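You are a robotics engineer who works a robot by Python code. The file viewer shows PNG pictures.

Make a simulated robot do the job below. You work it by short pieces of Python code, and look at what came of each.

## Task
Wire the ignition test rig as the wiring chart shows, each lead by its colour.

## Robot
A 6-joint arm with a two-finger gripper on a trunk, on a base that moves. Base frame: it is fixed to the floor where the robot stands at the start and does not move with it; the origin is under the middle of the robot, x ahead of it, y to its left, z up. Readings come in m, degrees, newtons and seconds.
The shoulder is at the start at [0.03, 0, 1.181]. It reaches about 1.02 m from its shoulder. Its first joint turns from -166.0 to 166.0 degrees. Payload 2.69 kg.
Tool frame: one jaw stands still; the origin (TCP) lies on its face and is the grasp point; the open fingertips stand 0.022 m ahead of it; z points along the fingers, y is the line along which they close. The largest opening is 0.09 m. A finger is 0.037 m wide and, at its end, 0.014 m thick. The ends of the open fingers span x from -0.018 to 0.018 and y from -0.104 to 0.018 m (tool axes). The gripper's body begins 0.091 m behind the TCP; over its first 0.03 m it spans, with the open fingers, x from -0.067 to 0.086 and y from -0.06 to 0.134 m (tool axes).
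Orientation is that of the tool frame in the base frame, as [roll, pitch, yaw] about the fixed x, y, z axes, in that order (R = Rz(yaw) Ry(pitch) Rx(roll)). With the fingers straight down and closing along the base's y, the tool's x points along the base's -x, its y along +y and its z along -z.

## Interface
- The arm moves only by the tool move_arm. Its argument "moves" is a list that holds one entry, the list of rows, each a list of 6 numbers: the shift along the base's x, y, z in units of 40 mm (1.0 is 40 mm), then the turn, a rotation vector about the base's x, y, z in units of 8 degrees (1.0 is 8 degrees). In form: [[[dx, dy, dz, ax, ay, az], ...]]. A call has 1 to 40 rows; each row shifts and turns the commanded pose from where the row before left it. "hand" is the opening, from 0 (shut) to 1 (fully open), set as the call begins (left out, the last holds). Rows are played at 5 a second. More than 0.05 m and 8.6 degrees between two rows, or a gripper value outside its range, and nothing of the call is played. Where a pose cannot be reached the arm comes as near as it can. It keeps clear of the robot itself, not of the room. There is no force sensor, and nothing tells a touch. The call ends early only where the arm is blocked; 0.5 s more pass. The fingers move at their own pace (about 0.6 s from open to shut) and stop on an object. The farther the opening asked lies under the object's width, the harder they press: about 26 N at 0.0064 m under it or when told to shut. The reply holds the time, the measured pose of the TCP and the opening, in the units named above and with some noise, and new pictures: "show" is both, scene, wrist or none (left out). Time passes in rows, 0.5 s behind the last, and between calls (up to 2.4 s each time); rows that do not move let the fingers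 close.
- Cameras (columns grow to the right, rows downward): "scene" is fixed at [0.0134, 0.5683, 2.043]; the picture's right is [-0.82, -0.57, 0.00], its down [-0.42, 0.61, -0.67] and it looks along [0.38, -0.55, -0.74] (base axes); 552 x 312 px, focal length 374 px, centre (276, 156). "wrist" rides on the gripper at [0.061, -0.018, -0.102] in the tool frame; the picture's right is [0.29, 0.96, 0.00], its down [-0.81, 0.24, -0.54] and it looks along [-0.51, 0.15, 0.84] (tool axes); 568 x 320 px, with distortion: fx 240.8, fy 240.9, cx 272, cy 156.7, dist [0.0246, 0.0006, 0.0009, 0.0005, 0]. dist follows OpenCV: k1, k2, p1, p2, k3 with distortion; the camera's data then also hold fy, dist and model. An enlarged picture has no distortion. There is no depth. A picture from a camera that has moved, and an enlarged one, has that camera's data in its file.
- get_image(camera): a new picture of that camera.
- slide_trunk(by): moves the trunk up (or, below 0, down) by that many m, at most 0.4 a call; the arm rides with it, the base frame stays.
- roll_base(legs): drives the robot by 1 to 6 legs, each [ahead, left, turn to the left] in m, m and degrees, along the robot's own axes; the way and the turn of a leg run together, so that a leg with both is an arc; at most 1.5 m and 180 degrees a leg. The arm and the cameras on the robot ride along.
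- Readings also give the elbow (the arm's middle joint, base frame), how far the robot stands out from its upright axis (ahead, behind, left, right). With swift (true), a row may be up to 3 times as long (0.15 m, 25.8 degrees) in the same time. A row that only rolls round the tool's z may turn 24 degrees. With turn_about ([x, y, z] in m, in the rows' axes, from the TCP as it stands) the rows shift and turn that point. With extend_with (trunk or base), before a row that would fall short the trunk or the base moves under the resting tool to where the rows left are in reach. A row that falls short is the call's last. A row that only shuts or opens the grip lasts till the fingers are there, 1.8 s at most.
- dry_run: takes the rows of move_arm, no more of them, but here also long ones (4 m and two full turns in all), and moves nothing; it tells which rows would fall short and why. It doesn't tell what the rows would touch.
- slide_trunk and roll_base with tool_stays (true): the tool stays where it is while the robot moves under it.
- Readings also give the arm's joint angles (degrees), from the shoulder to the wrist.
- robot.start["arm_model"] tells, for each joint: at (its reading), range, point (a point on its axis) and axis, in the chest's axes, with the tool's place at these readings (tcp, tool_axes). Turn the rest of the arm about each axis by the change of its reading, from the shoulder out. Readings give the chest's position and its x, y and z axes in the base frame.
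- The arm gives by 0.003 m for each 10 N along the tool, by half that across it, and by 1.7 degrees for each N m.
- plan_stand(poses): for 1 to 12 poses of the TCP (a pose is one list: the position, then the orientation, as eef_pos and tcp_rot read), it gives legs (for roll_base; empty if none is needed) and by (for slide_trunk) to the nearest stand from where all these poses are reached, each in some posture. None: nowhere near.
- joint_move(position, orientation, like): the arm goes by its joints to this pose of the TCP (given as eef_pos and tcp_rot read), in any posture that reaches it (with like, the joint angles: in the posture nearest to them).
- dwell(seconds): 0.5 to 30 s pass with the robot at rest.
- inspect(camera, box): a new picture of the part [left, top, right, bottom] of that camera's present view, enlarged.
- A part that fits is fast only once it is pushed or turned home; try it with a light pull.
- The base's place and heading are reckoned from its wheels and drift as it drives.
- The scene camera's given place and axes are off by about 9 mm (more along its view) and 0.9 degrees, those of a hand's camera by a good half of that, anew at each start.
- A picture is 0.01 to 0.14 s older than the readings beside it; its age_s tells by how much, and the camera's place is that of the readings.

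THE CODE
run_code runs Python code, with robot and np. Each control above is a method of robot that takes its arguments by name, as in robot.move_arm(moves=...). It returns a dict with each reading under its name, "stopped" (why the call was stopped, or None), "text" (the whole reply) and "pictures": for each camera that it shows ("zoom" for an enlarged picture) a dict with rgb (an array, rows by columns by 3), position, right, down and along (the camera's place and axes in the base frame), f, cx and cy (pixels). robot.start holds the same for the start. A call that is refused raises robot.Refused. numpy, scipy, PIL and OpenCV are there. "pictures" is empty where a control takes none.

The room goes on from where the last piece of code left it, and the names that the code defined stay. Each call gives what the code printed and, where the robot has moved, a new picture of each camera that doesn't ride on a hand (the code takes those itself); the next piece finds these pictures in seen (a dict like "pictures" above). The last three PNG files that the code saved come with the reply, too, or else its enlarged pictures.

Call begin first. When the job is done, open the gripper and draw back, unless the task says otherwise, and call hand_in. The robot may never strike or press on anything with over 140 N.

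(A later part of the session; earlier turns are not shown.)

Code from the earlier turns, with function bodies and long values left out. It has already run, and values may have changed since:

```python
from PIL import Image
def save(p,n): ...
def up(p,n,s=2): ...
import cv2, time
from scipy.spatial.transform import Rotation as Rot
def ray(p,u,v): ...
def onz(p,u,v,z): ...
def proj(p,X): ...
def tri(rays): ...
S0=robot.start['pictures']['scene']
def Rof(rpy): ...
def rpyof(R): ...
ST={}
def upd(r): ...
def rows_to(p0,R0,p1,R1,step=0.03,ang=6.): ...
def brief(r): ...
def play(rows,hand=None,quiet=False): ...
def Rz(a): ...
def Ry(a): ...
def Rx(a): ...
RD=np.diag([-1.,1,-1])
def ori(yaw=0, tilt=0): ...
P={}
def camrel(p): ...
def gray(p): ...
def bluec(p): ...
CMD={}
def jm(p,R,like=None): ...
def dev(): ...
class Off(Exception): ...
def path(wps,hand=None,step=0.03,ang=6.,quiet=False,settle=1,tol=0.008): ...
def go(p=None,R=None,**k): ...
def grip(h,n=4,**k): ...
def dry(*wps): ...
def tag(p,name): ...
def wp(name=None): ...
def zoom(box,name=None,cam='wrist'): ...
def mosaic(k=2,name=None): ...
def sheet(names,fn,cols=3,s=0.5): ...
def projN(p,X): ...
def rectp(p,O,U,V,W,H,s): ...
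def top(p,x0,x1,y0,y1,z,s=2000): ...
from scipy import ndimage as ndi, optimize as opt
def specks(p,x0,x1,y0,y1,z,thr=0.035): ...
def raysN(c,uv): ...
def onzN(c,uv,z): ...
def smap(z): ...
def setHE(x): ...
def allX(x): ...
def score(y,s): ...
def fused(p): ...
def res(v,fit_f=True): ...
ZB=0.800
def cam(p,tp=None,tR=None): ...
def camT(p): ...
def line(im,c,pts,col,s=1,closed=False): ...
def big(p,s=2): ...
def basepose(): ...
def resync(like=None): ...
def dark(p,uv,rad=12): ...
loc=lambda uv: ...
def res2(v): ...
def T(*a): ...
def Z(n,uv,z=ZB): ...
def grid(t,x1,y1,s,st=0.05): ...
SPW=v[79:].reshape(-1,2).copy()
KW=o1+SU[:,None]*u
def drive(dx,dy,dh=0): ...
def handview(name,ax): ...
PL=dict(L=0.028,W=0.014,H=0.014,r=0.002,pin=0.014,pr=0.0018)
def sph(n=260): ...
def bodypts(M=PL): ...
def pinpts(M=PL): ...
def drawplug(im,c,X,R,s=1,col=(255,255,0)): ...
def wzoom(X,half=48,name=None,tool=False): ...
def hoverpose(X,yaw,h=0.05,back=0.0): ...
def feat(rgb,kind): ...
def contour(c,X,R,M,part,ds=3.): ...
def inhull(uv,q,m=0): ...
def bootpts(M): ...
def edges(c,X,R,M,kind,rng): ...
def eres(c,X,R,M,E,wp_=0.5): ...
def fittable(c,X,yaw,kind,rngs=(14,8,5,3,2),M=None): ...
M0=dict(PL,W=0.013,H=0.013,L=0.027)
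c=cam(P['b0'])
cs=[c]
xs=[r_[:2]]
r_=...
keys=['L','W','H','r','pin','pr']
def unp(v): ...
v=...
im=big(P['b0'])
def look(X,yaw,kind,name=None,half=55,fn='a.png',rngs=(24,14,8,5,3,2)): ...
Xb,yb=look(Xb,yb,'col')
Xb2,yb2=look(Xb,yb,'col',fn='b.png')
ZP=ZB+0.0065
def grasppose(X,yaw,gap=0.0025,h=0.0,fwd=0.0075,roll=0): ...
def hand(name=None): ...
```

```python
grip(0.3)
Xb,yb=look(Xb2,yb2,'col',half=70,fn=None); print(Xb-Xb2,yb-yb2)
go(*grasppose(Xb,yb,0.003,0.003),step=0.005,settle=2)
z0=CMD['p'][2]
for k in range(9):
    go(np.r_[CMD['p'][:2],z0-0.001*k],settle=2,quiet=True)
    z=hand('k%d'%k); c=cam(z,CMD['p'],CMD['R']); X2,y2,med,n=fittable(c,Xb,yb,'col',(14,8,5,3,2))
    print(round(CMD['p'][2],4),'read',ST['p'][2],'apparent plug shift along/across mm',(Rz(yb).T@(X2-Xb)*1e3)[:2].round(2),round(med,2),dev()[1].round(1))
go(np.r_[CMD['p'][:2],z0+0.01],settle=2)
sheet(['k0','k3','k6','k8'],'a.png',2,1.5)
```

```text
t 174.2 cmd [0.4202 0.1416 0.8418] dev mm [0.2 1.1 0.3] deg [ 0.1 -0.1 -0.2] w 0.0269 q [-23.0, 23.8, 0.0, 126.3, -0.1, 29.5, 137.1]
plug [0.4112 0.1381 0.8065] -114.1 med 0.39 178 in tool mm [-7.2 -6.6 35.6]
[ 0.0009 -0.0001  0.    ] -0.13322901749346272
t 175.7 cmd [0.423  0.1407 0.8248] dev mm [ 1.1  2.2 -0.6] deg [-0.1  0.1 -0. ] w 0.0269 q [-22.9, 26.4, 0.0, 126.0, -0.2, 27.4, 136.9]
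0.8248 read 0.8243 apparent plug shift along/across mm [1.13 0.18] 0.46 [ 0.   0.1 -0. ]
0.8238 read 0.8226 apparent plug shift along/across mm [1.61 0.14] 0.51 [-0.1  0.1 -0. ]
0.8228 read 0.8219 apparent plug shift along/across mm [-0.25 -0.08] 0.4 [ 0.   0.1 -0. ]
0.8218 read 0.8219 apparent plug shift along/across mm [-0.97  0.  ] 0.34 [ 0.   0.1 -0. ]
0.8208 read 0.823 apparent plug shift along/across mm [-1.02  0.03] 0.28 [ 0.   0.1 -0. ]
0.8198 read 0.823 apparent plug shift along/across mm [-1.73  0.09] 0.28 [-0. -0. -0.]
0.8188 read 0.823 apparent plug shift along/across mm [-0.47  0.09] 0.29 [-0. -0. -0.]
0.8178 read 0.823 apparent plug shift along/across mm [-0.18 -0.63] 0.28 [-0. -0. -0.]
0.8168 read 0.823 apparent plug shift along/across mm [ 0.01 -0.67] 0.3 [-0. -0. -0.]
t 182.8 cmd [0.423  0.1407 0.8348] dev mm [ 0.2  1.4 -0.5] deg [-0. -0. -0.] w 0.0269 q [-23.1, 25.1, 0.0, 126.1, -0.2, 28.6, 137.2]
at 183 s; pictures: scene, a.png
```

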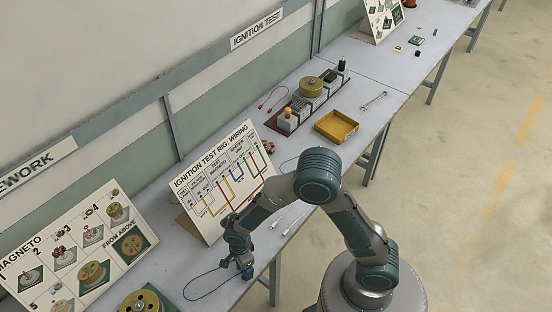

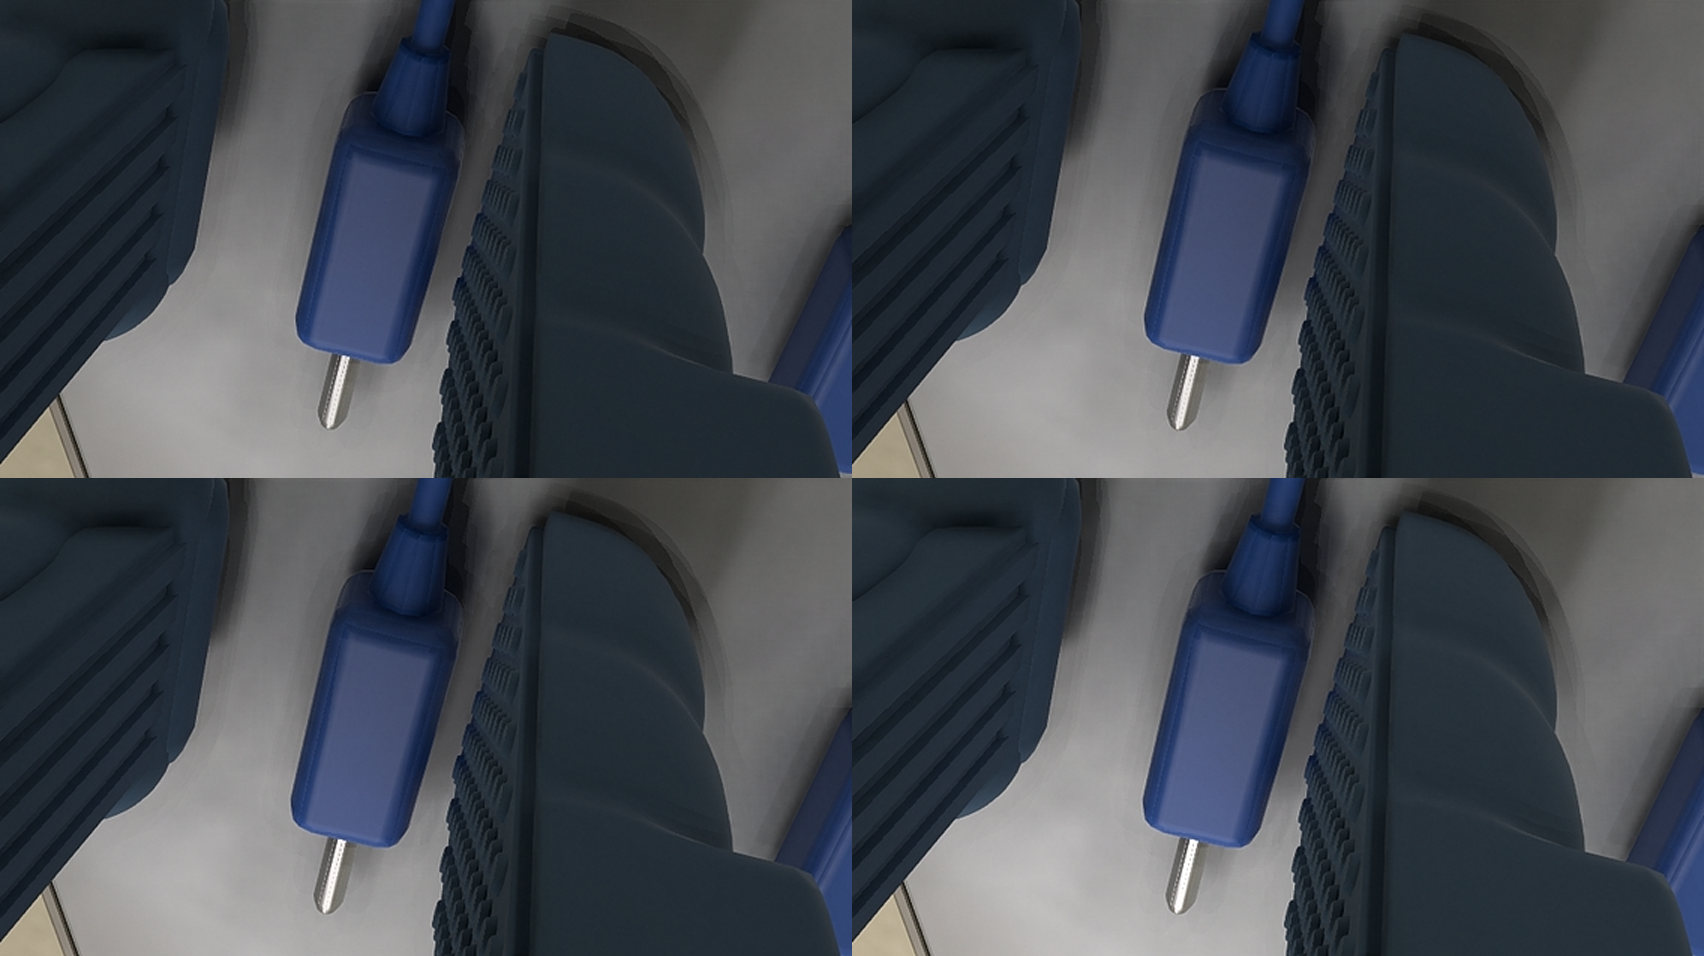

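```python
def rollpose(X,yaw,phi,gap=0.0015,h=0.0,fwd=0.0075):
    R=Rz(yaw)@Rx(phi)@RD
    tip=np.array([X[0],X[1],ZB+h])+Rz(yaw)@np.array([-fwd,0.0065+0.013*np.tan(np.radians(phi))+gap,0])
    return tip-R@np.array([0,0,0.022]),R
Xb,yb=look(Xb,yb,'col',half=75,fn=None)
go(*rollpose(Xb,yb,18,0.0015,0.022),hand=0.22,settle=3,step=0.01,ang=4)
Xb,yb=look(Xb,yb,'col',half=75,fn='a.png')
go(*rollpose(Xb,yb,18,0.0015,0.008),settle=2,step=0.004)
for h in (0.005,0.004,0.003,0.002,0.001,0.0):
    go(*rollpose(Xb,yb,18,0.0015,h),settle=2); 
    z=hand('k%d'%(h*1000)); c=cam(z,CMD['p'],CMD['R']); X2,y2,med,n=fittable(c,Xb,yb,'col',(14,8,5,3,2))
    print(h,'apparent plug shift along/across mm',(Rz(yb).T@(X2-Xb)*1e3)[:2].round(2),round(med,2))
sheet(['k5','k3','k1','k0'],'b.png',2,1.5)
```

```text
plug [0.4124 0.1363 0.8065] -114.0 med 0.51 182 in tool mm [-9.4 -7.5 28.3]
t 184.0 cmd [0.4203 0.1398 0.8429] dev mm [ 0.8  0.4 -1.9] deg [1.8 3.9 0. ] w 0.0197 q [-28.8, 21.7, 0.0, 132.5, -32.6, 20.4, 173.0]
t: 184.0
eef_pos: [0.4211, 0.1402, 0.841]
tcp_rot: [166.3, 0.0, 66.0]
grip_width: 0.0197
joint angles: [-28.8, 21.7, 0.0, 132.5, -32.6, 20.4, 173.0]
elbow: [0.1936, 0.0683, 1.3948]
out of reach, approached as far as the arm can: row 5 (row 5: joint 6 at its end (1 is at the shoulder); short by 0.001 m and 4.0 degrees)
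joints allow a turn about the tool's z of: [0.0, -340.0]
trunk travel left (down, up): [-0.101, 0.439]
robot x, y, heading: [-0.0018, -0.0228, -0.2]
stands out: [0.526, 0.27, 0.27, 0.27]
chest position: [0.0023, -0.0229, 1.0311]
chest axes: [[1.0, -0.0005, -0.0022], [0.0005, 1.0, -0.001], [0.0022, 0.001, 1.0]]
Traceback (most recent call last):
  File "code42", line 7, in <module>
    go(*rollpose(Xb,yb,18,0.0015,0.022),hand=0.22,settle=3,step=0.01,ang=4)
    ~~^^^^^^^^^^^^^^^^^^^^^^^^^^^^^^^^^^^^^^^^^^^^^^^^^^^^^^^^^^^^^^^^^^^^^
  File "code16", line 22, in go
    def go(p=None,R=None,**k): return path([(p,R)],**k)
                                      ~~~~^^^^^^^^^^^^^
  File "code16", line 20, in path
    if r['stopped'] or np.linalg.norm(e)>tol*1e3 or np.linalg.norm(a)>3: print(r['text']); raise Off()
                                                                                           ^^^^^^^^^^^
Off
at 184 s; pictures: scene, 375_zoom.png
```

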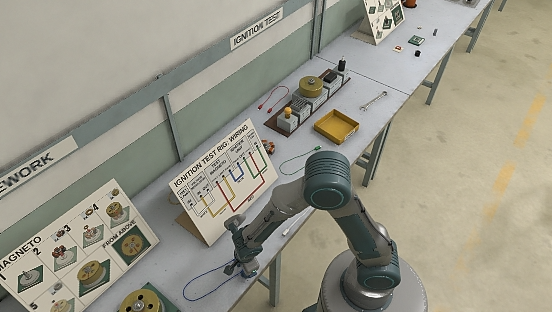

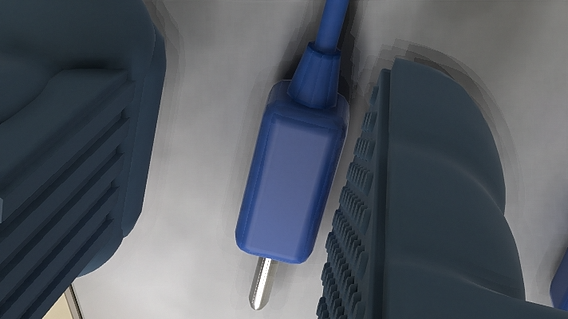

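```python
AM=robot.start['arm_model']; JI=[0,1,3,4,5,6]
def fkc(q,full=False):
    R=np.eye(3);t=np.zeros(3);pts=[]
    for j in range(7):
        a=np.array(AM['axis'][j]);p=np.array(AM['point'][j]); pts.append(R@p+t)
        if not a.any(): continue
        Rj=Rot.from_rotvec(a/np.linalg.norm(a)*np.radians(q[j]-AM['at'][j])).as_matrix()
        t=t+R@(p-Rj@p);R=R@Rj
    o=(R@np.array(AM['tcp'])+t,R@np.array(AM['tool_axes']).T)
    return o+(np.array(pts),) if full else o
def chest():
    return np.array(ST['r']['chest position']),np.array(ST['r']['chest axes']).T
def ik(p,R,q0=None,ch=None):
    cp,cR=chest() if ch is None else (np.array(ch[:3],float),Rz(ch[3] if len(ch)>3 else 0))
    pt=cR.T@(np.array(p)-cp);Rt=cR.T@R
    if q0 is None: q0=[-np.degrees(np.arctan2(pt[1],pt[0])),20,0,100,0,60,0]; q0[6]=-q0[0]-np.degrees(np.arctan2(-Rt[1,0],-Rt[0,0]))
    q=np.array(q0,float)
    def f(x):
        q[JI]=x;a,b=fkc(q);return np.r_[(a-pt)*1e3,Rot.from_matrix(b@Rt.T).as_rotvec(degrees=True)*5]
    o=opt.least_squares(f,q[JI].copy()); q[JI]=o.x
    return q.round(1),round(float(np.linalg.norm(o.fun)),1)
a,b=fkc(ST['r']['joint angles']);cp,cR=chest();print(cp+cR@a,rpyof(cR@b),ST['p'])
for ch in ([0,0.0,1.03],[0,0.15,1.03],[0,0.3,1.03],[-0.05,0.35,1.03],[0,0.3,0.95]):
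    print(ch,ik(*rollpose(Xb,yb,18),ch=ch),ik(*rollpose(Xb,yb,25),ch=ch))
jm(ST['p'].round(3)+[0,0,0.03],ST['R'],like=ST['r']['joint angles'])
go([0.42,0.14,0.98],ori(-114,0))
```

```text
[0.4197 0.141  0.842 ] [166.3152   0.0969  65.924 ] [0.4211 0.1402 0.841 ]
[0, 0.0, 1.03] (array([-27.4,  23.9,   0. , 136.1, -58.9,  16.3, 197.9]), 0.0) (array([-30.9,  24.5,   0. , 138.9, -85.6,  20.2, 227.7]), 0.0)
[0, 0.15, 1.03] (array([ -3.2,  21. ,   0. , 142.7, -88.1,   8. , 204.2]), 0.0) (array([ -5.6,  21.5,   0. , 146.7,  50.3, -15.6,  68.1]), 0.0)
[0, 0.3, 1.03] (array([ 22.1,  22.9,   0. , 138.6, -38.7,   0.9, 130.5]), 0.0) (array([ 22. ,  22.9,   0. , 143.1,   4.4, -10.9,  87.6]), 0.0)
[-0.05, 0.35, 1.03] (array([ 25.9,  27.9,   0. , 127.5,   5.3,   6.7,  83. ]), 0.0) (array([ 26. ,  27.4,   0. , 132.3, 169.2,   4.7, -81. ]), 0.0)
[0, 0.3, 0.95] (array([ 22.1,  11. ,   0. , 136.5,  -2.1,  14.6,  93.9]), 0.0) (array([ 22. ,   9.7,   0. , 141.4, -11.6,   4.1, 103.5]), 0.0)
t 184.8 p [0.4212, 0.1395, 0.871] rpy [166.4, 0.0, 66.0] w 0.0197 q [-28.8, 17.8, 0.0, 131.8, -26.9, 24.5, 166.7] stop None
t 186.1 cmd [0.42 0.14 0.98] dev mm [-1.2  0.2  2.4] deg [-0.1  0.4  0.1] w 0.0197 q [-22.8, 9.2, 0.0, 119.8, 0.1, 51.2, 136.6]
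at 186 s; pictures: scene
```

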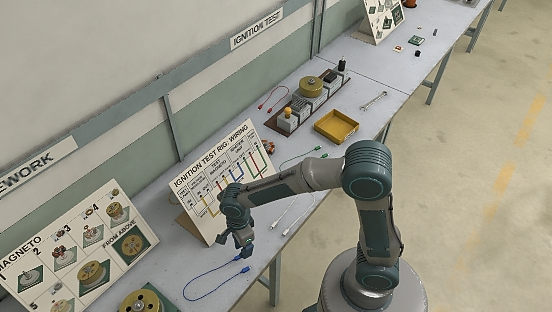

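```python
for ch in ([-0.15,0.1,0.96],[-0.15,0.2,0.96],[-0.2,0.1,0.96]):
    print(ch,ik(*rollpose(Xb,yb,18),ch=ch),ik(*rollpose(Xb,yb,25),ch=ch))
r=upd(robot.slide_trunk(by=-0.07,tool_stays=True))
r=upd(robot.roll_base(legs=[[-0.17,0.15,0]],tool_stays=True)); print(r['text'])
jm([0.42,0.14,0.95],ori(-114,0),like=r['joint angles'])
go(*rollpose(Xb,yb,0,0.01,0.05),hand=0.45,settle=3)
Xb,yb=look(Xb,yb,'col',half=110,fn='a.png')
```

```text
[-0.15, 0.1, 0.96] (array([ -8.1,  25.5,   0. , 114.8, -21.8,  26. , 140.7]), 0.0) (array([-10. ,  24.4,   0. , 119.4, -42.7,  20.3, 162.4]), 0.0)
[-0.15, 0.2, 0.96] (array([  3.9,  25.1,   0. , 115.5, -15.5,  23.2, 123.6]), 0.0) (array([  2.6,  23.7,   0. , 120.6, -35.9,  15.1, 144.6]), 0.0)
[-0.2, 0.1, 0.96] (array([ -7.4,  30.7,   0. , 105.4, -18.7,  29.8, 136.6]), 0.0) (array([ -9. ,  29.3,   0. , 110.3, -35.7,  23.1, 154.1]), 0.0)
t: 192.8
eef_pos: [0.4245, 0.1406, 0.9821]
tcp_rot: [-179.9, 0.2, 66.4]
grip_width: 0.0197
joint angles: [-1.3, 22.9, 0.0, 88.7, -0.1, 68.5, 115.3]
elbow: [0.0605, 0.1304, 1.322]
trunk travel left (down, up): [-0.033, 0.507]
robot x, y, heading: [-0.168, 0.1242, 0.4]
stands out: [0.718, 0.27, 0.27, 0.27]
chest position: [-0.1616, 0.1246, 0.9643]
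chest axes: [[1.0, 0.0055, -0.003], [-0.0055, 1.0, 0.0001], [0.003, 0.0, 1.0]]
t 193.6 p [0.421, 0.1402, 0.9495] rpy [180.0, -0.2, 65.8] w 0.0197 q [-1.2, 23.4, 0.0, 92.9, 0.2, 63.4, 115.5] stop None
t 194.9 cmd [0.4304 0.1353 0.872 ] dev mm [-0.1  0.6 -1.7] deg [ 0.2  0.  -0.2] w 0.0408 q [-0.8, 29.6, 0.0, 96.2, 0.2, 54.0, 115.0]
plug [0.4143 0.1354 0.8065] -113.5 med 0.48 112 in tool mm [ -7.  -14.5  64.7]
at 195 s; pictures: scene, a.png
```

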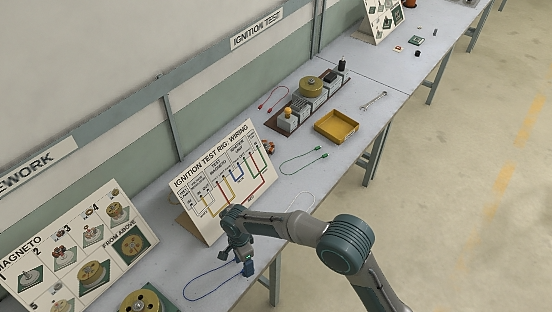

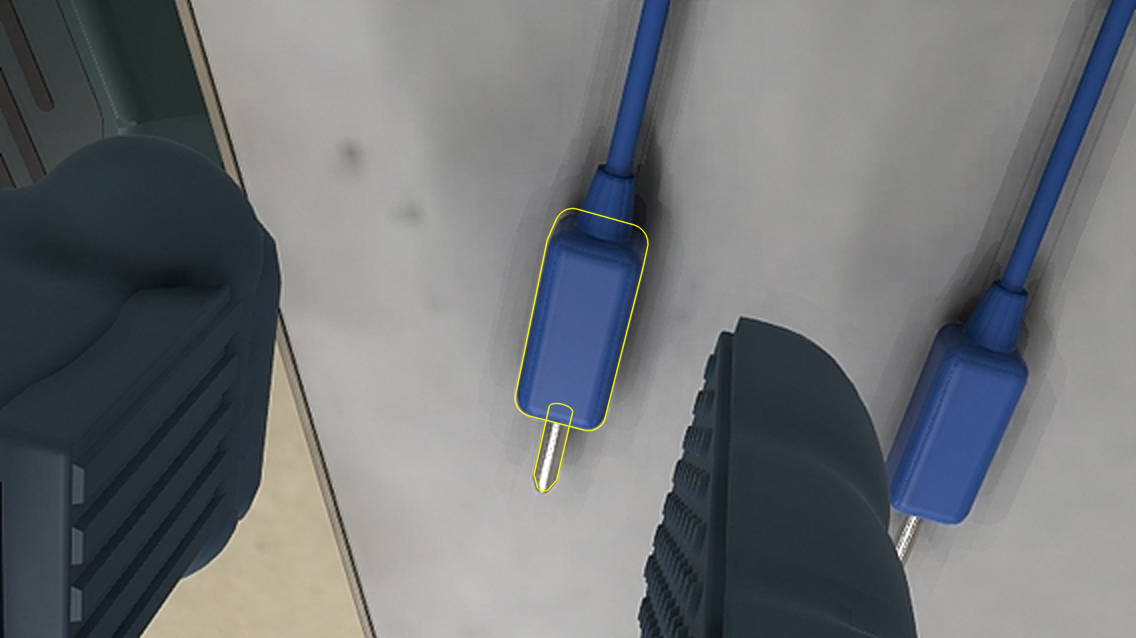

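```python
go(*rollpose(Xb,yb,18,0.0015,0.022),hand=0.22,settle=3,step=0.01,ang=4)
Xb,yb=look(Xb,yb,'col',half=75,fn='a.png')
go(*rollpose(Xb,yb,18,0.0015,0.008),settle=2,step=0.004)
for h in (0.006,0.005,0.004,0.003,0.002,0.001,0.0):
    go(*rollpose(Xb,yb,18,0.0015,h),settle=2); 
    z=hand('k%d'%(h*1000)); c=cam(z,CMD['p'],CMD['R']); X2,y2,med,n=fittable(c,Xb,yb,'col',(14,8,5,3,2))
    print(h,'apparent plug shift along/across mm',(Rz(yb).T@(X2-Xb)*1e3)[:2].round(2),round(med,2))
sheet(['k5','k3','k1','k0'],'b.png',2,1.5)
```

```text
t 196.6 cmd [0.4223 0.1395 0.8429] dev mm [ 0.4  0.1 -0.1] deg [-0.1  0.3  0.2] w 0.02 q [-4.8, 24.5, 0.0, 112.2, -18.0, 28.6, 133.1]
plug [0.4135 0.1368 0.8065] -112.9 med 0.37 122 in tool mm [ -6.1 -18.   32.7]
t 197.9 cmd [0.4213 0.1414 0.8289] dev mm [ 0.1 -1.4  0.8] deg [-0.1  0.3 -0.1] w 0.02 q [-5.0, 25.8, 0.0, 113.1, -19.4, 26.7, 134.7]
t 198.6 cmd [0.4213 0.1414 0.8269] dev mm [-0.1 -1.3 -0.9] deg [-0.1  0.3 -0.1] w 0.02 q [-5.0, 25.9, 0.0, 113.1, -19.5, 26.5, 134.9]
0.006 apparent plug shift along/across mm [-0.88  0.69] 0.47
t 199.3 cmd [0.4213 0.1414 0.8259] dev mm [-0.8 -1.  -0.1] deg [-0.1  0.3 -0.1] w 0.02 q [-5.0, 26.0, 0.0, 113.2, -19.7, 26.3, 135.1]
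0.005 apparent plug shift along/across mm [-0.56  2.09] 0.37
t 200.4 cmd [0.4213 0.1414 0.8249] dev mm [-0.2 -0.6 -0. ] deg [-0.1  0.3 -0.1] w 0.02 q [-5.0, 26.1, 0.0, 113.2, -19.7, 26.2, 135.2]
0.004 apparent plug shift along/across mm [-0.43  1.79] 0.35
t 201.0 cmd [0.4213 0.1414 0.8239] dev mm [ 0.4 -0.2 -0.3] deg [-0.1  0.4 -0.2] w 0.02 q [-5.0, 26.2, 0.0, 113.2, -19.6, 26.1, 135.1]
0.003 apparent plug shift along/across mm [-0.76  1.64] 0.34
t 201.7 cmd [0.4213 0.1414 0.8229] dev mm [ 0.5 -0.2  0.6] deg [-0.   0.4  0.1] w 0.02 q [-5.0, 26.4, 0.0, 113.0, -19.4, 26.3, 134.7]
0.002 apparent plug shift along/across mm [-1.47  1.4 ] 0.37
t 202.7 cmd [0.4213 0.1414 0.8219] dev mm [-0.  -0.   1.4] deg [ 0.   0.3 -0. ] w 0.019 q [-5.0, 26.3, 0.0, 113.2, -19.6, 25.9, 135.0]
0.001 apparent plug shift along/across mm [-0.27  1.19] 0.49
t 203.3 cmd [0.4213 0.1414 0.8209] dev mm [ 0.1 -0.1  2.4] deg [ 0.   0.3 -0. ] w 0.0195 q [-5.0, 26.3, 0.0, 113.2, -19.6, 26.0, 135.0]
0.0 apparent plug shift along/across mm [-0.81  0.86] 0.67
at 203 s; pictures: scene, a.png, b.png
```

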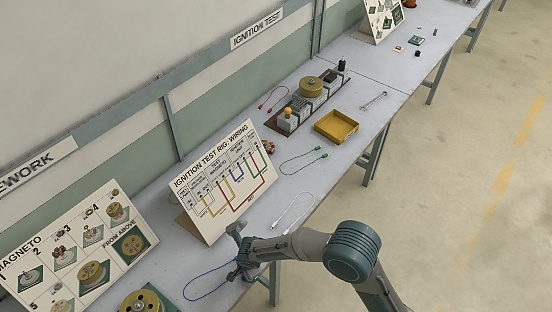

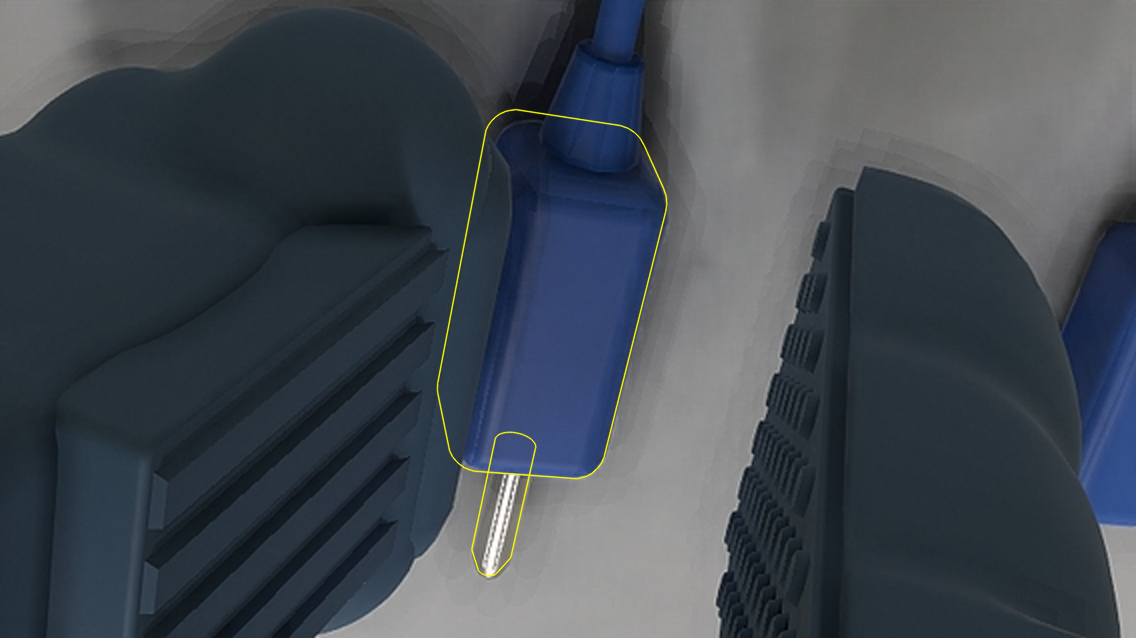

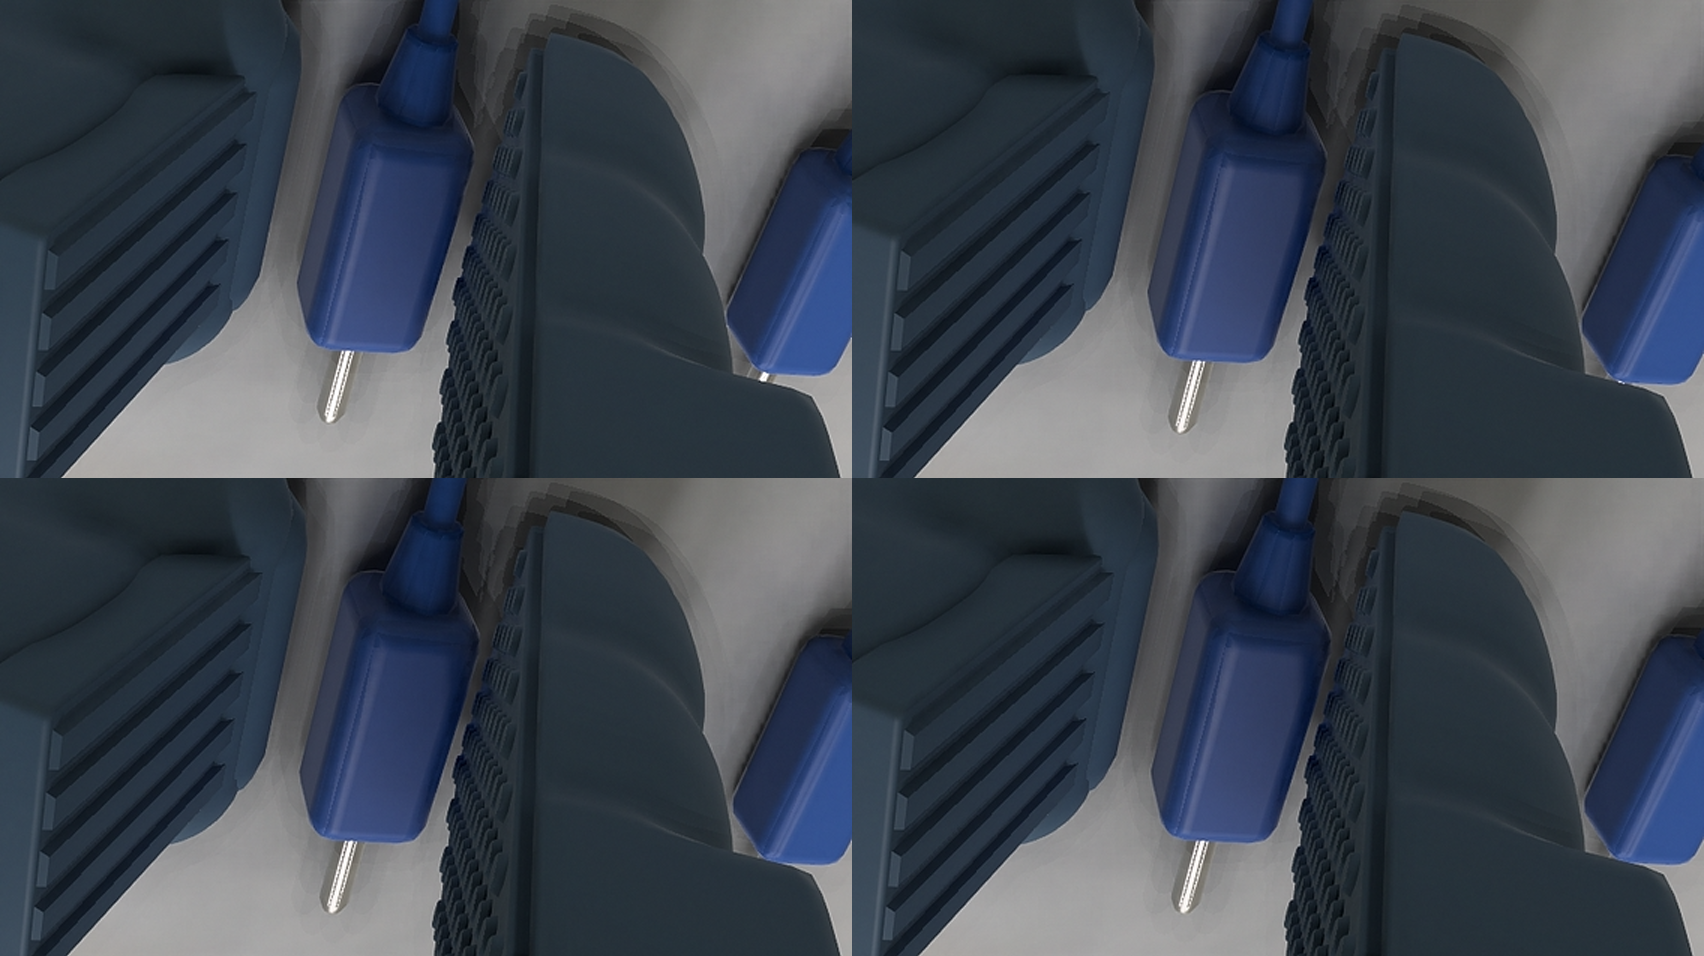

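```python
go(*rollpose(Xb,yb,18,0.0005,0.0005),settle=1)
grip(0.11,4); hand('g1')
go(CMD['p']+[0,0,0.015],step=0.005,settle=2); hand('g2')
r=upd(robot.dwell(seconds=3)); print(r['grip_width']); hand('g3')
r=upd(robot.dwell(seconds=10)); print(r['grip_width']); hand('g4')
sheet(['g1','g2','g3','g4'],'a.png',2,1.5)
```

```text
t 203.8 cmd [0.4204 0.1418 0.8214] dev mm [ 0.8 -0.4  1.9] deg [ 0.1  0.2 -0. ] w 0.0194 q [-5.0, 26.2, 0.0, 113.4, -19.7, 25.8, 135.1]
t 205.2 cmd [0.4204 0.1418 0.8214] dev mm [-0.1 -0.9  1.4] deg [ 0.   0.3 -0. ] w 0.0119 q [-4.9, 26.3, 0.0, 113.3, -19.6, 25.8, 135.0]
t 206.3 cmd [0.4204 0.1418 0.8364] dev mm [-0.4 -1.2 -0.2] deg [ 0.   0.3 -0.1] w 0.0119 q [-5.0, 24.9, 0.0, 112.9, -18.5, 27.6, 133.8]
0.0119
0.0119
at 219 s; pictures: scene, a.png
```

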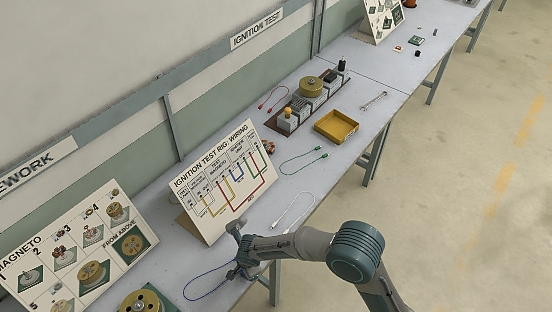

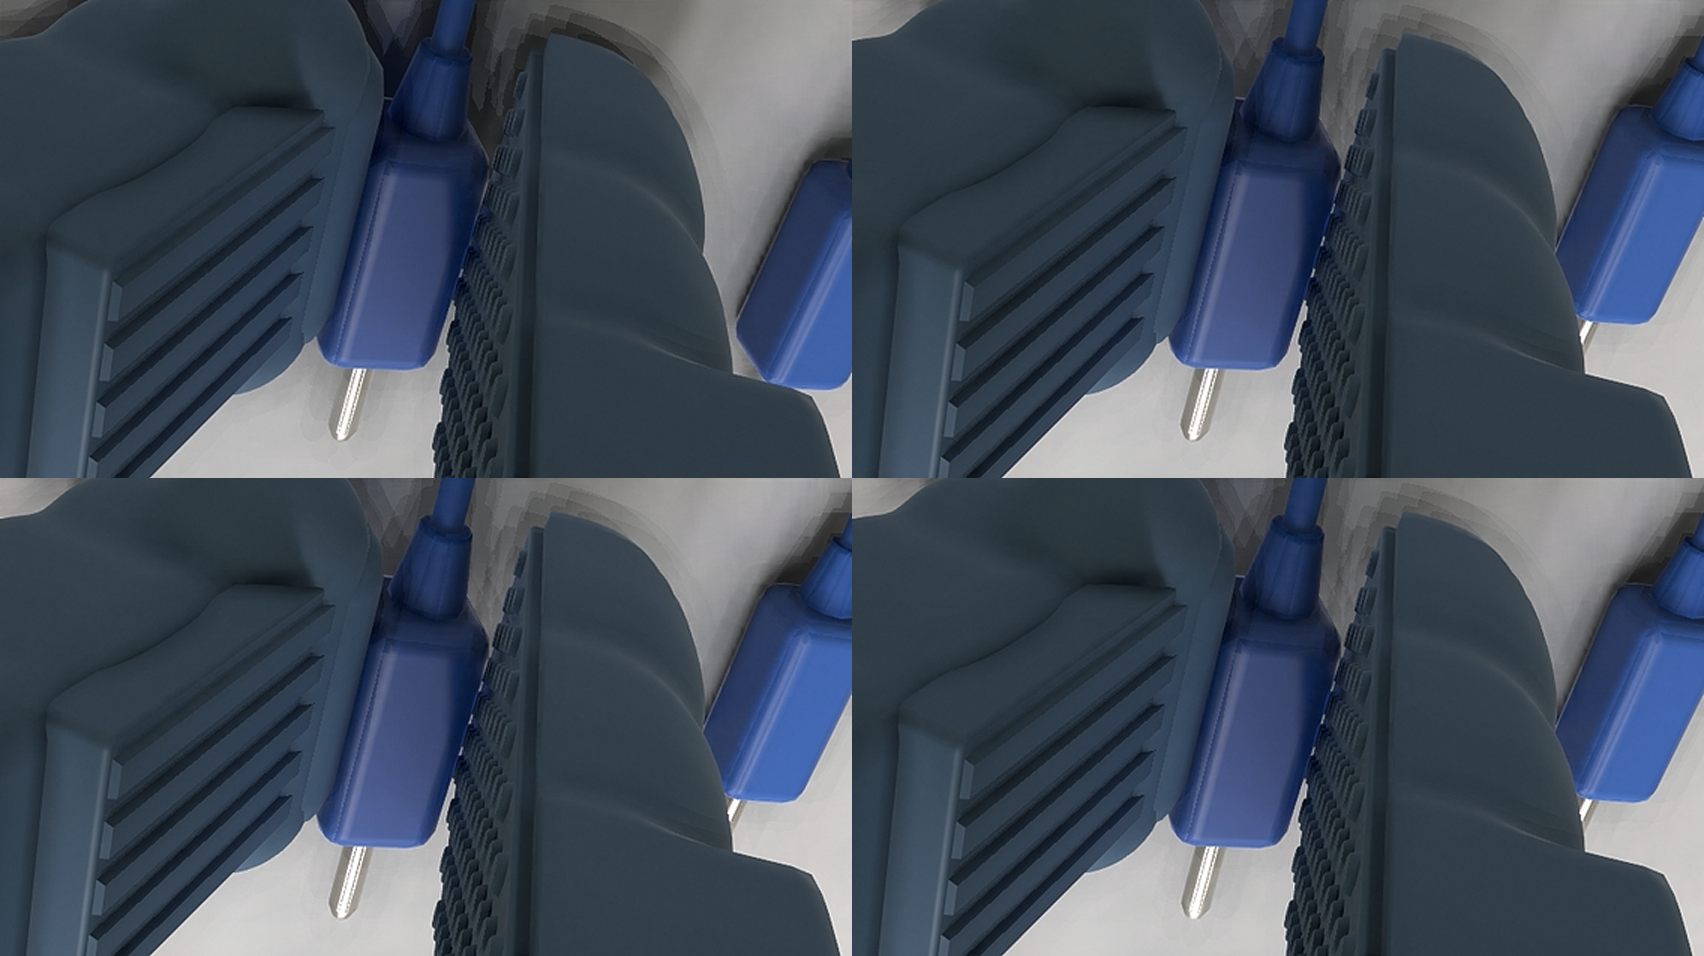

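```python
go(CMD['p']-[0,0,0.010],step=0.005,settle=2); hand('g1')
grip(0.065,4); hand('g2')
r=upd(robot.dwell(seconds=10)); print(r['grip_width']); hand('g3')
go(CMD['p']+[0,0,0.02],step=0.005,settle=2); hand('g4')
sheet(['g1','g2','g3','g4'],'a.png',2,1.5)
```

```text
t 220.5 cmd [0.4204 0.1418 0.8264] dev mm [ 1.  -1.2  0.2] deg [ 0.2  0.4 -0.2] w 0.0119 q [-5.0, 26.0, 0.0, 113.3, -19.4, 26.3, 134.8]
t 226.3 cmd [0.4204 0.1418 0.8264] dev mm [ 1.  -1.2  0.2] deg [0.  0.3 0.1] w 0.0119 q [-5.0, 26.0, 0.0, 113.2, -19.4, 26.3, 134.8]
0.0119
t 237.6 cmd [0.4204 0.1418 0.8464] dev mm [ 1.2 -1.1  0.7] deg [0.  0.3 0.1] w 0.0119 q [-5.0, 24.0, 0.0, 112.4, -17.6, 29.0, 132.7]
at 238 s; pictures: scene, a.png
```

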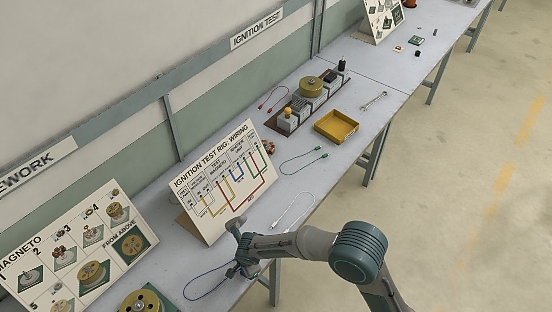

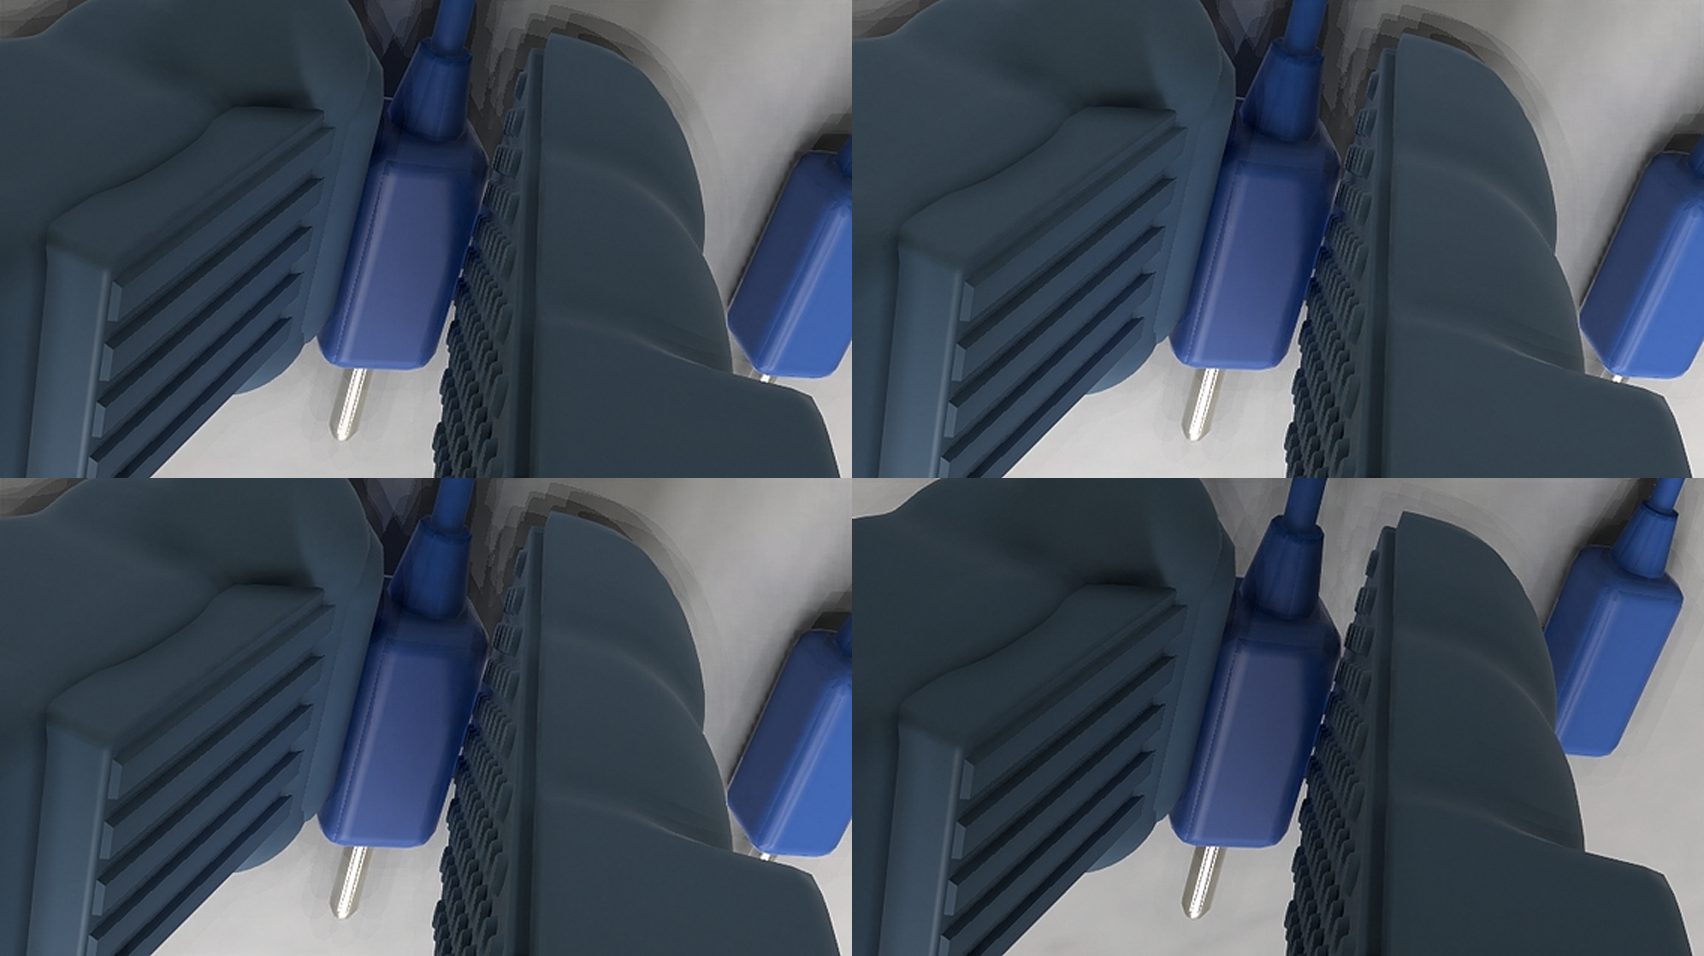

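```python
P['blueA_grasp']=P['g1']
go([0.46,0.14,1.0],step=0.015)
def trunk(by,stay=False):
    r=upd(robot.slide_trunk(by=float(by),tool_stays=stay))
    if r['stopped']: print(r['text'])
    if not stay: CMD['p']=CMD['p']+[0,0,by]
    print('trunk',r['trunk travel left (down, up)'],'dev',dev()[0].round(1))
trunk(0.25,True)
def scenez(X,half=60,fn='a.png',s=2):
    c=proj(S0,X); hv=half*312/552; u=np.clip(c[0],half,552-half); v=np.clip(c[1],hv,312-hv)
    z=zoom([u-half,v-hv,u+half,v+hv],cam='scene')
    if fn: up(z,fn,s)
    return z
go([0.46,0.14,1.2],step=0.015); scenez([0.46,0.16,0.98],120,'a.png')
go([0.47,0.13,1.38],ori(-114,0),step=0.01,settle=5); scenez([0.46,0.14,1.05],130,'b.png'); up(wp(),'c.png')
```

```text
t 240.3 cmd [0.46 0.14 1.  ] dev mm [ 0.3 -2.9  0.8] deg [0.  0.3 0.1] w 0.0119 q [-4.2, 18.4, 0.0, 94.3, -10.4, 51.9, 123.0]
trunk [-0.283, 0.257] dev [ 0.2 -2.9 -0.1]
t 247.8 cmd [0.46 0.14 1.2 ] dev mm [-0.7 -1.8  2.7] deg [-0.   0.2 -0. ] w 0.0119 q [-4.2, 20.4, 0.0, 98.9, -11.6, 45.3, 124.7]
t 253.6 cmd [0.47 0.13 1.38] dev mm [ 0.1 -3.9  0.8] deg [-0.  -0.  -0.1] w 0.0119 q [0.1, 28.8, 0.0, 56.3, 0.0, 94.7, 114.3]
at 254 s; pictures: scene, a.png, b.png, c.png
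```

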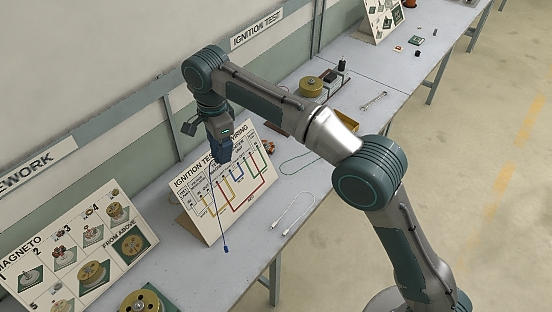

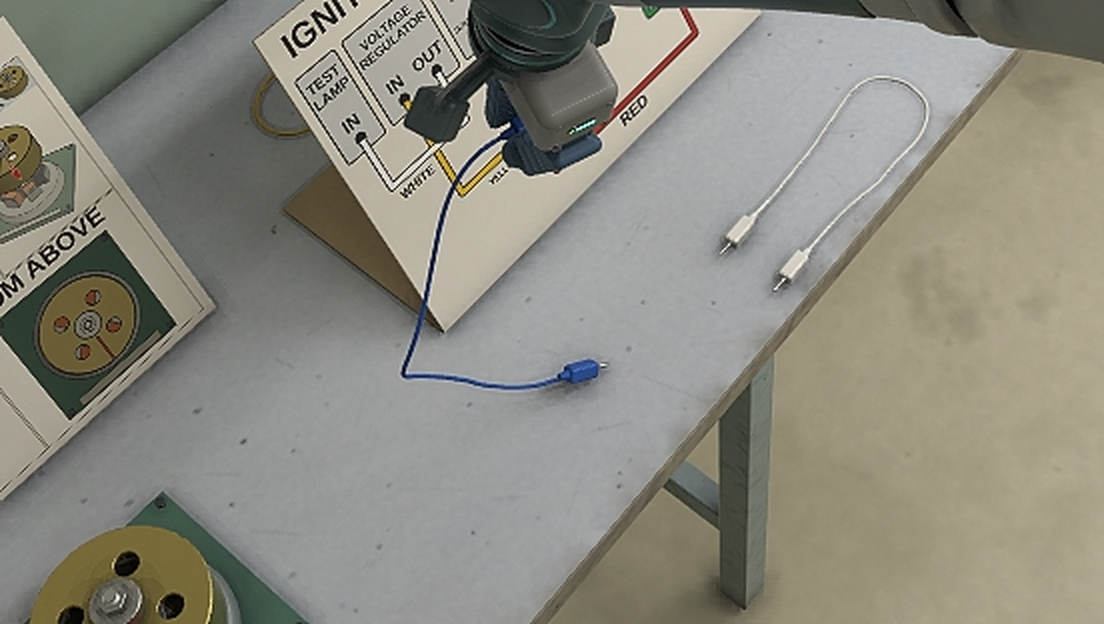

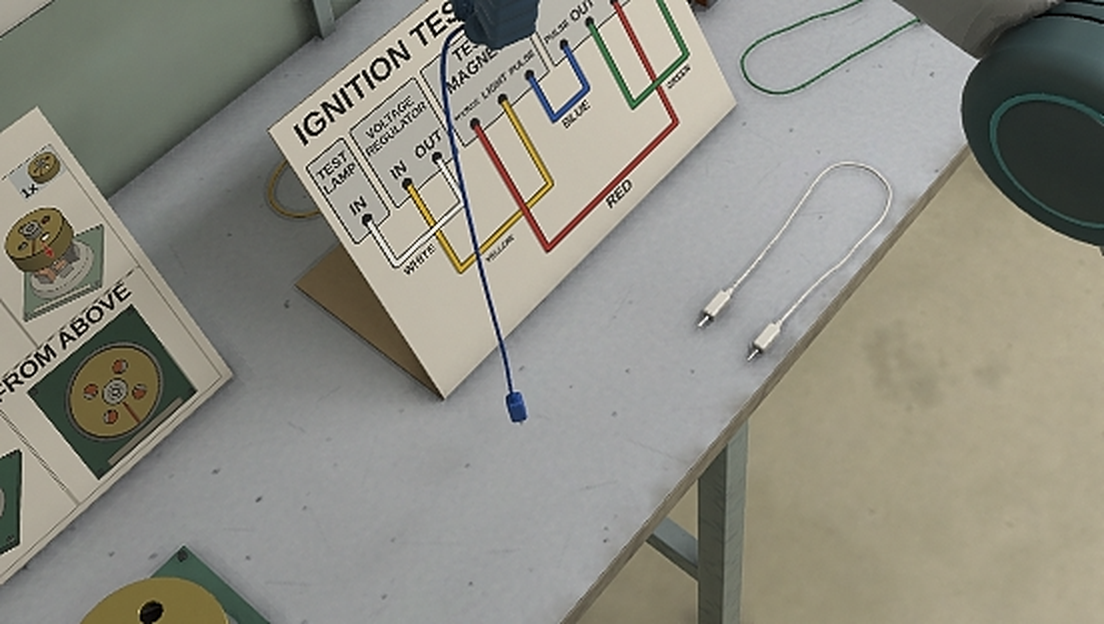

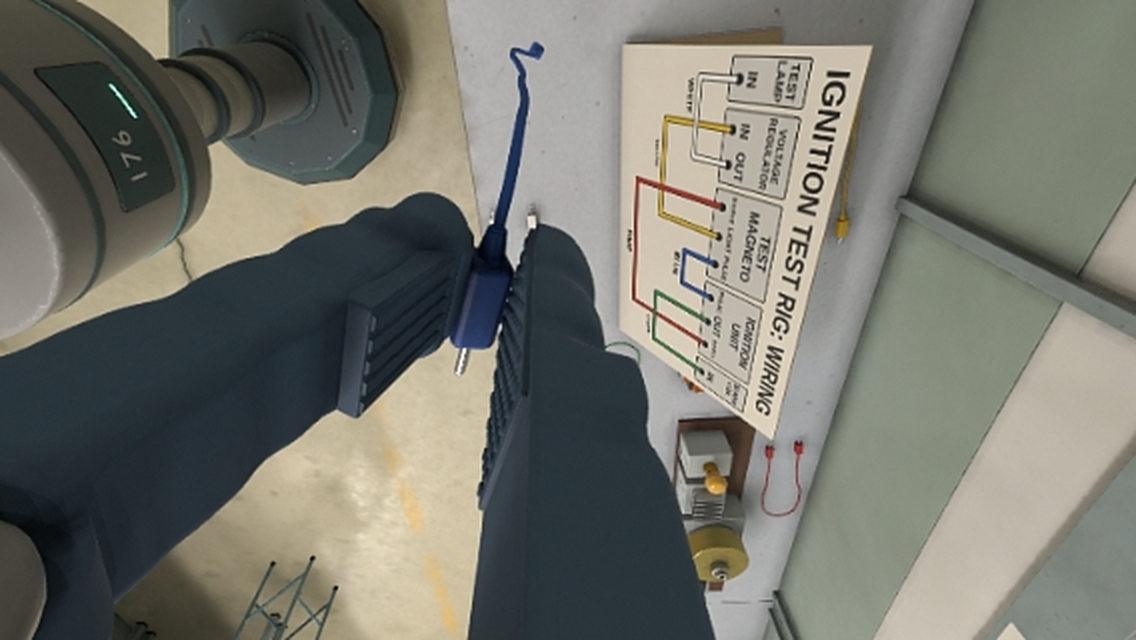

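```python
print(tri([ray(S0,227,249),ray(cam(wp()),268,25)]))
go([0.45,0.13,1.42],ori(-3,0),step=0.01,ang=5)
r=drive(0.06,-1.0,-0.4)
print(ST['r']['text'])
```

```text
(array([0.48  , 0.1625, 0.9247]), [np.float64(0.007817658169504025), np.float64(0.007817658169503944)])
t 259.2 cmd [0.45 0.13 1.42] dev mm [-0.3 -3.7  1.2] deg [0.1 0.1 0.1] w 0.0119 q [0.1, 26.4, 0.0, 53.9, 0.1, 99.6, 3.0]
[-0.1069, -0.8918, 0.6] None [0.5079, -0.8821, 1.4215] [179.9, -0.1, 177.5]
t 265.8 p [0.5099, -0.882, 1.422] rpy [179.9, -0.1, 178.0] w 0.0119 q [0.1, 26.6, 0.0, 53.4, 0.1, 99.9, 2.7] stop None
t: 265.8
eef_pos: [0.5099, -0.882, 1.422]
tcp_rot: [179.9, -0.1, 178.0]
grip_width: 0.0119
joint angles: [0.1, 26.6, 0.0, 53.4, 0.1, 99.9, 2.7]
elbow: [0.1448, -0.8863, 1.56]
trunk travel left (down, up): [-0.282, 0.258]
robot x, y, heading: [-0.107, -0.8915, 0.6]
stands out: [0.699, 0.27, 0.27, 0.27]
chest position: [-0.101, -0.8893, 1.2136]
chest axes: [[0.9999, 0.0135, -0.0032], [-0.0135, 0.9999, 0.0], [0.0032, 0.0001, 1.0]]
at 266 s; pictures: scene
```

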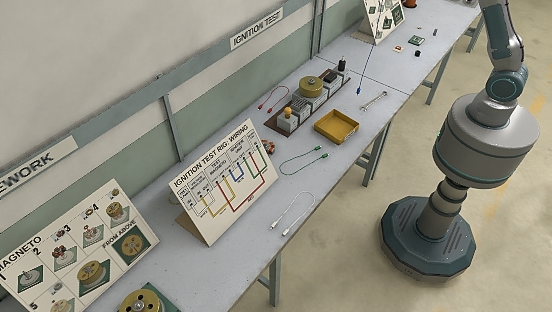

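```python
REG=dict(t=np.zeros(3),a=0.)   # odometry = Rz(a)@(world-C0)+C0+t
C0=np.array([0.64,-0.8,0.8445])
def w2o(X): return (np.array(X,float)-C0)@Rz(REG['a']).T+C0+REG['t']
def o2w(X): return (np.array(X,float)-C0-REG['t'])@Rz(REG['a'])+C0
def regspecks(p,box=(0.36,0.95,-1.2,-0.25),thr=0.025,rng=0.06):
    s=specks(p,*box,ZB,thr); X=onzN(cam(p),s,ZB)[:,:2]; best=[]
    for a in np.arange(-3,3.1,0.25):
        Wp=(SPW-C0[:2])@Rz(a)[:2,:2].T+C0[:2]; D=(X[:,None]-Wp[None]).reshape(-1,2); D=D[np.linalg.norm(D,axis=1)<rng]
        if len(D)==0: continue
        sc=np.exp(-((D[:,None]-D[None])**2).sum(-1)/2/0.0015**2).sum(1); k=sc.argmax(); best.append((sc[k],a,D[k]))
    sc,a,t=max(best,key=lambda b:b[0])
    f=lambda x:(SPW-C0[:2])@Rz(x[2])[:2,:2].T+C0[:2]+x[:2]
    d=np.linalg.norm(X[:,None]-f(np.r_[t,a])[None],axis=2); i=np.nonzero(d.min(1)<0.003)[0]; j=d.argmin(1)[i]
    o=opt.least_squares(lambda x:(X[i]-f(x)[j]).ravel()*1e3,np.r_[t,a]); print('specks',len(X),'matched',len(i),'score',round(sc,1),o.x,'rms',np.sqrt(np.mean(o.fun**2)).round(2))
    REG['t']=np.r_[o.x[:2],0];REG['a']=o.x[2]
def showrig(p,fn='a.png',s=1):
    c=cam(p); im=big(p,s)
    for k in range(10): cv2.circle(im,tuple(np.round((projN(c,w2o(KW[k]))+0.5)*s-0.5).astype(int)),9,(255,0,0),1,cv2.LINE_AA)
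    Image.fromarray(im).save(fn)
go([0.52,-0.90,1.34],ori(-3,0),step=0.01,settle=5)
m=mosaic(3,'m1'); regspecks(m,thr=0.02); showrig(m)
```

```text
t 271.5 cmd [ 0.52 -0.9   1.34] dev mm [0.8 0.6 0.1] deg [-0.3  0.1  0. ] w 0.0119 q [1.6, 26.3, 0.0, 66.8, -0.3, 86.9, 2.1]
specks 146 matched 35 score 32.8 [-0.002  -0.0046  0.5776] rms 0.27
at 273 s; pictures: scene, a.png
```

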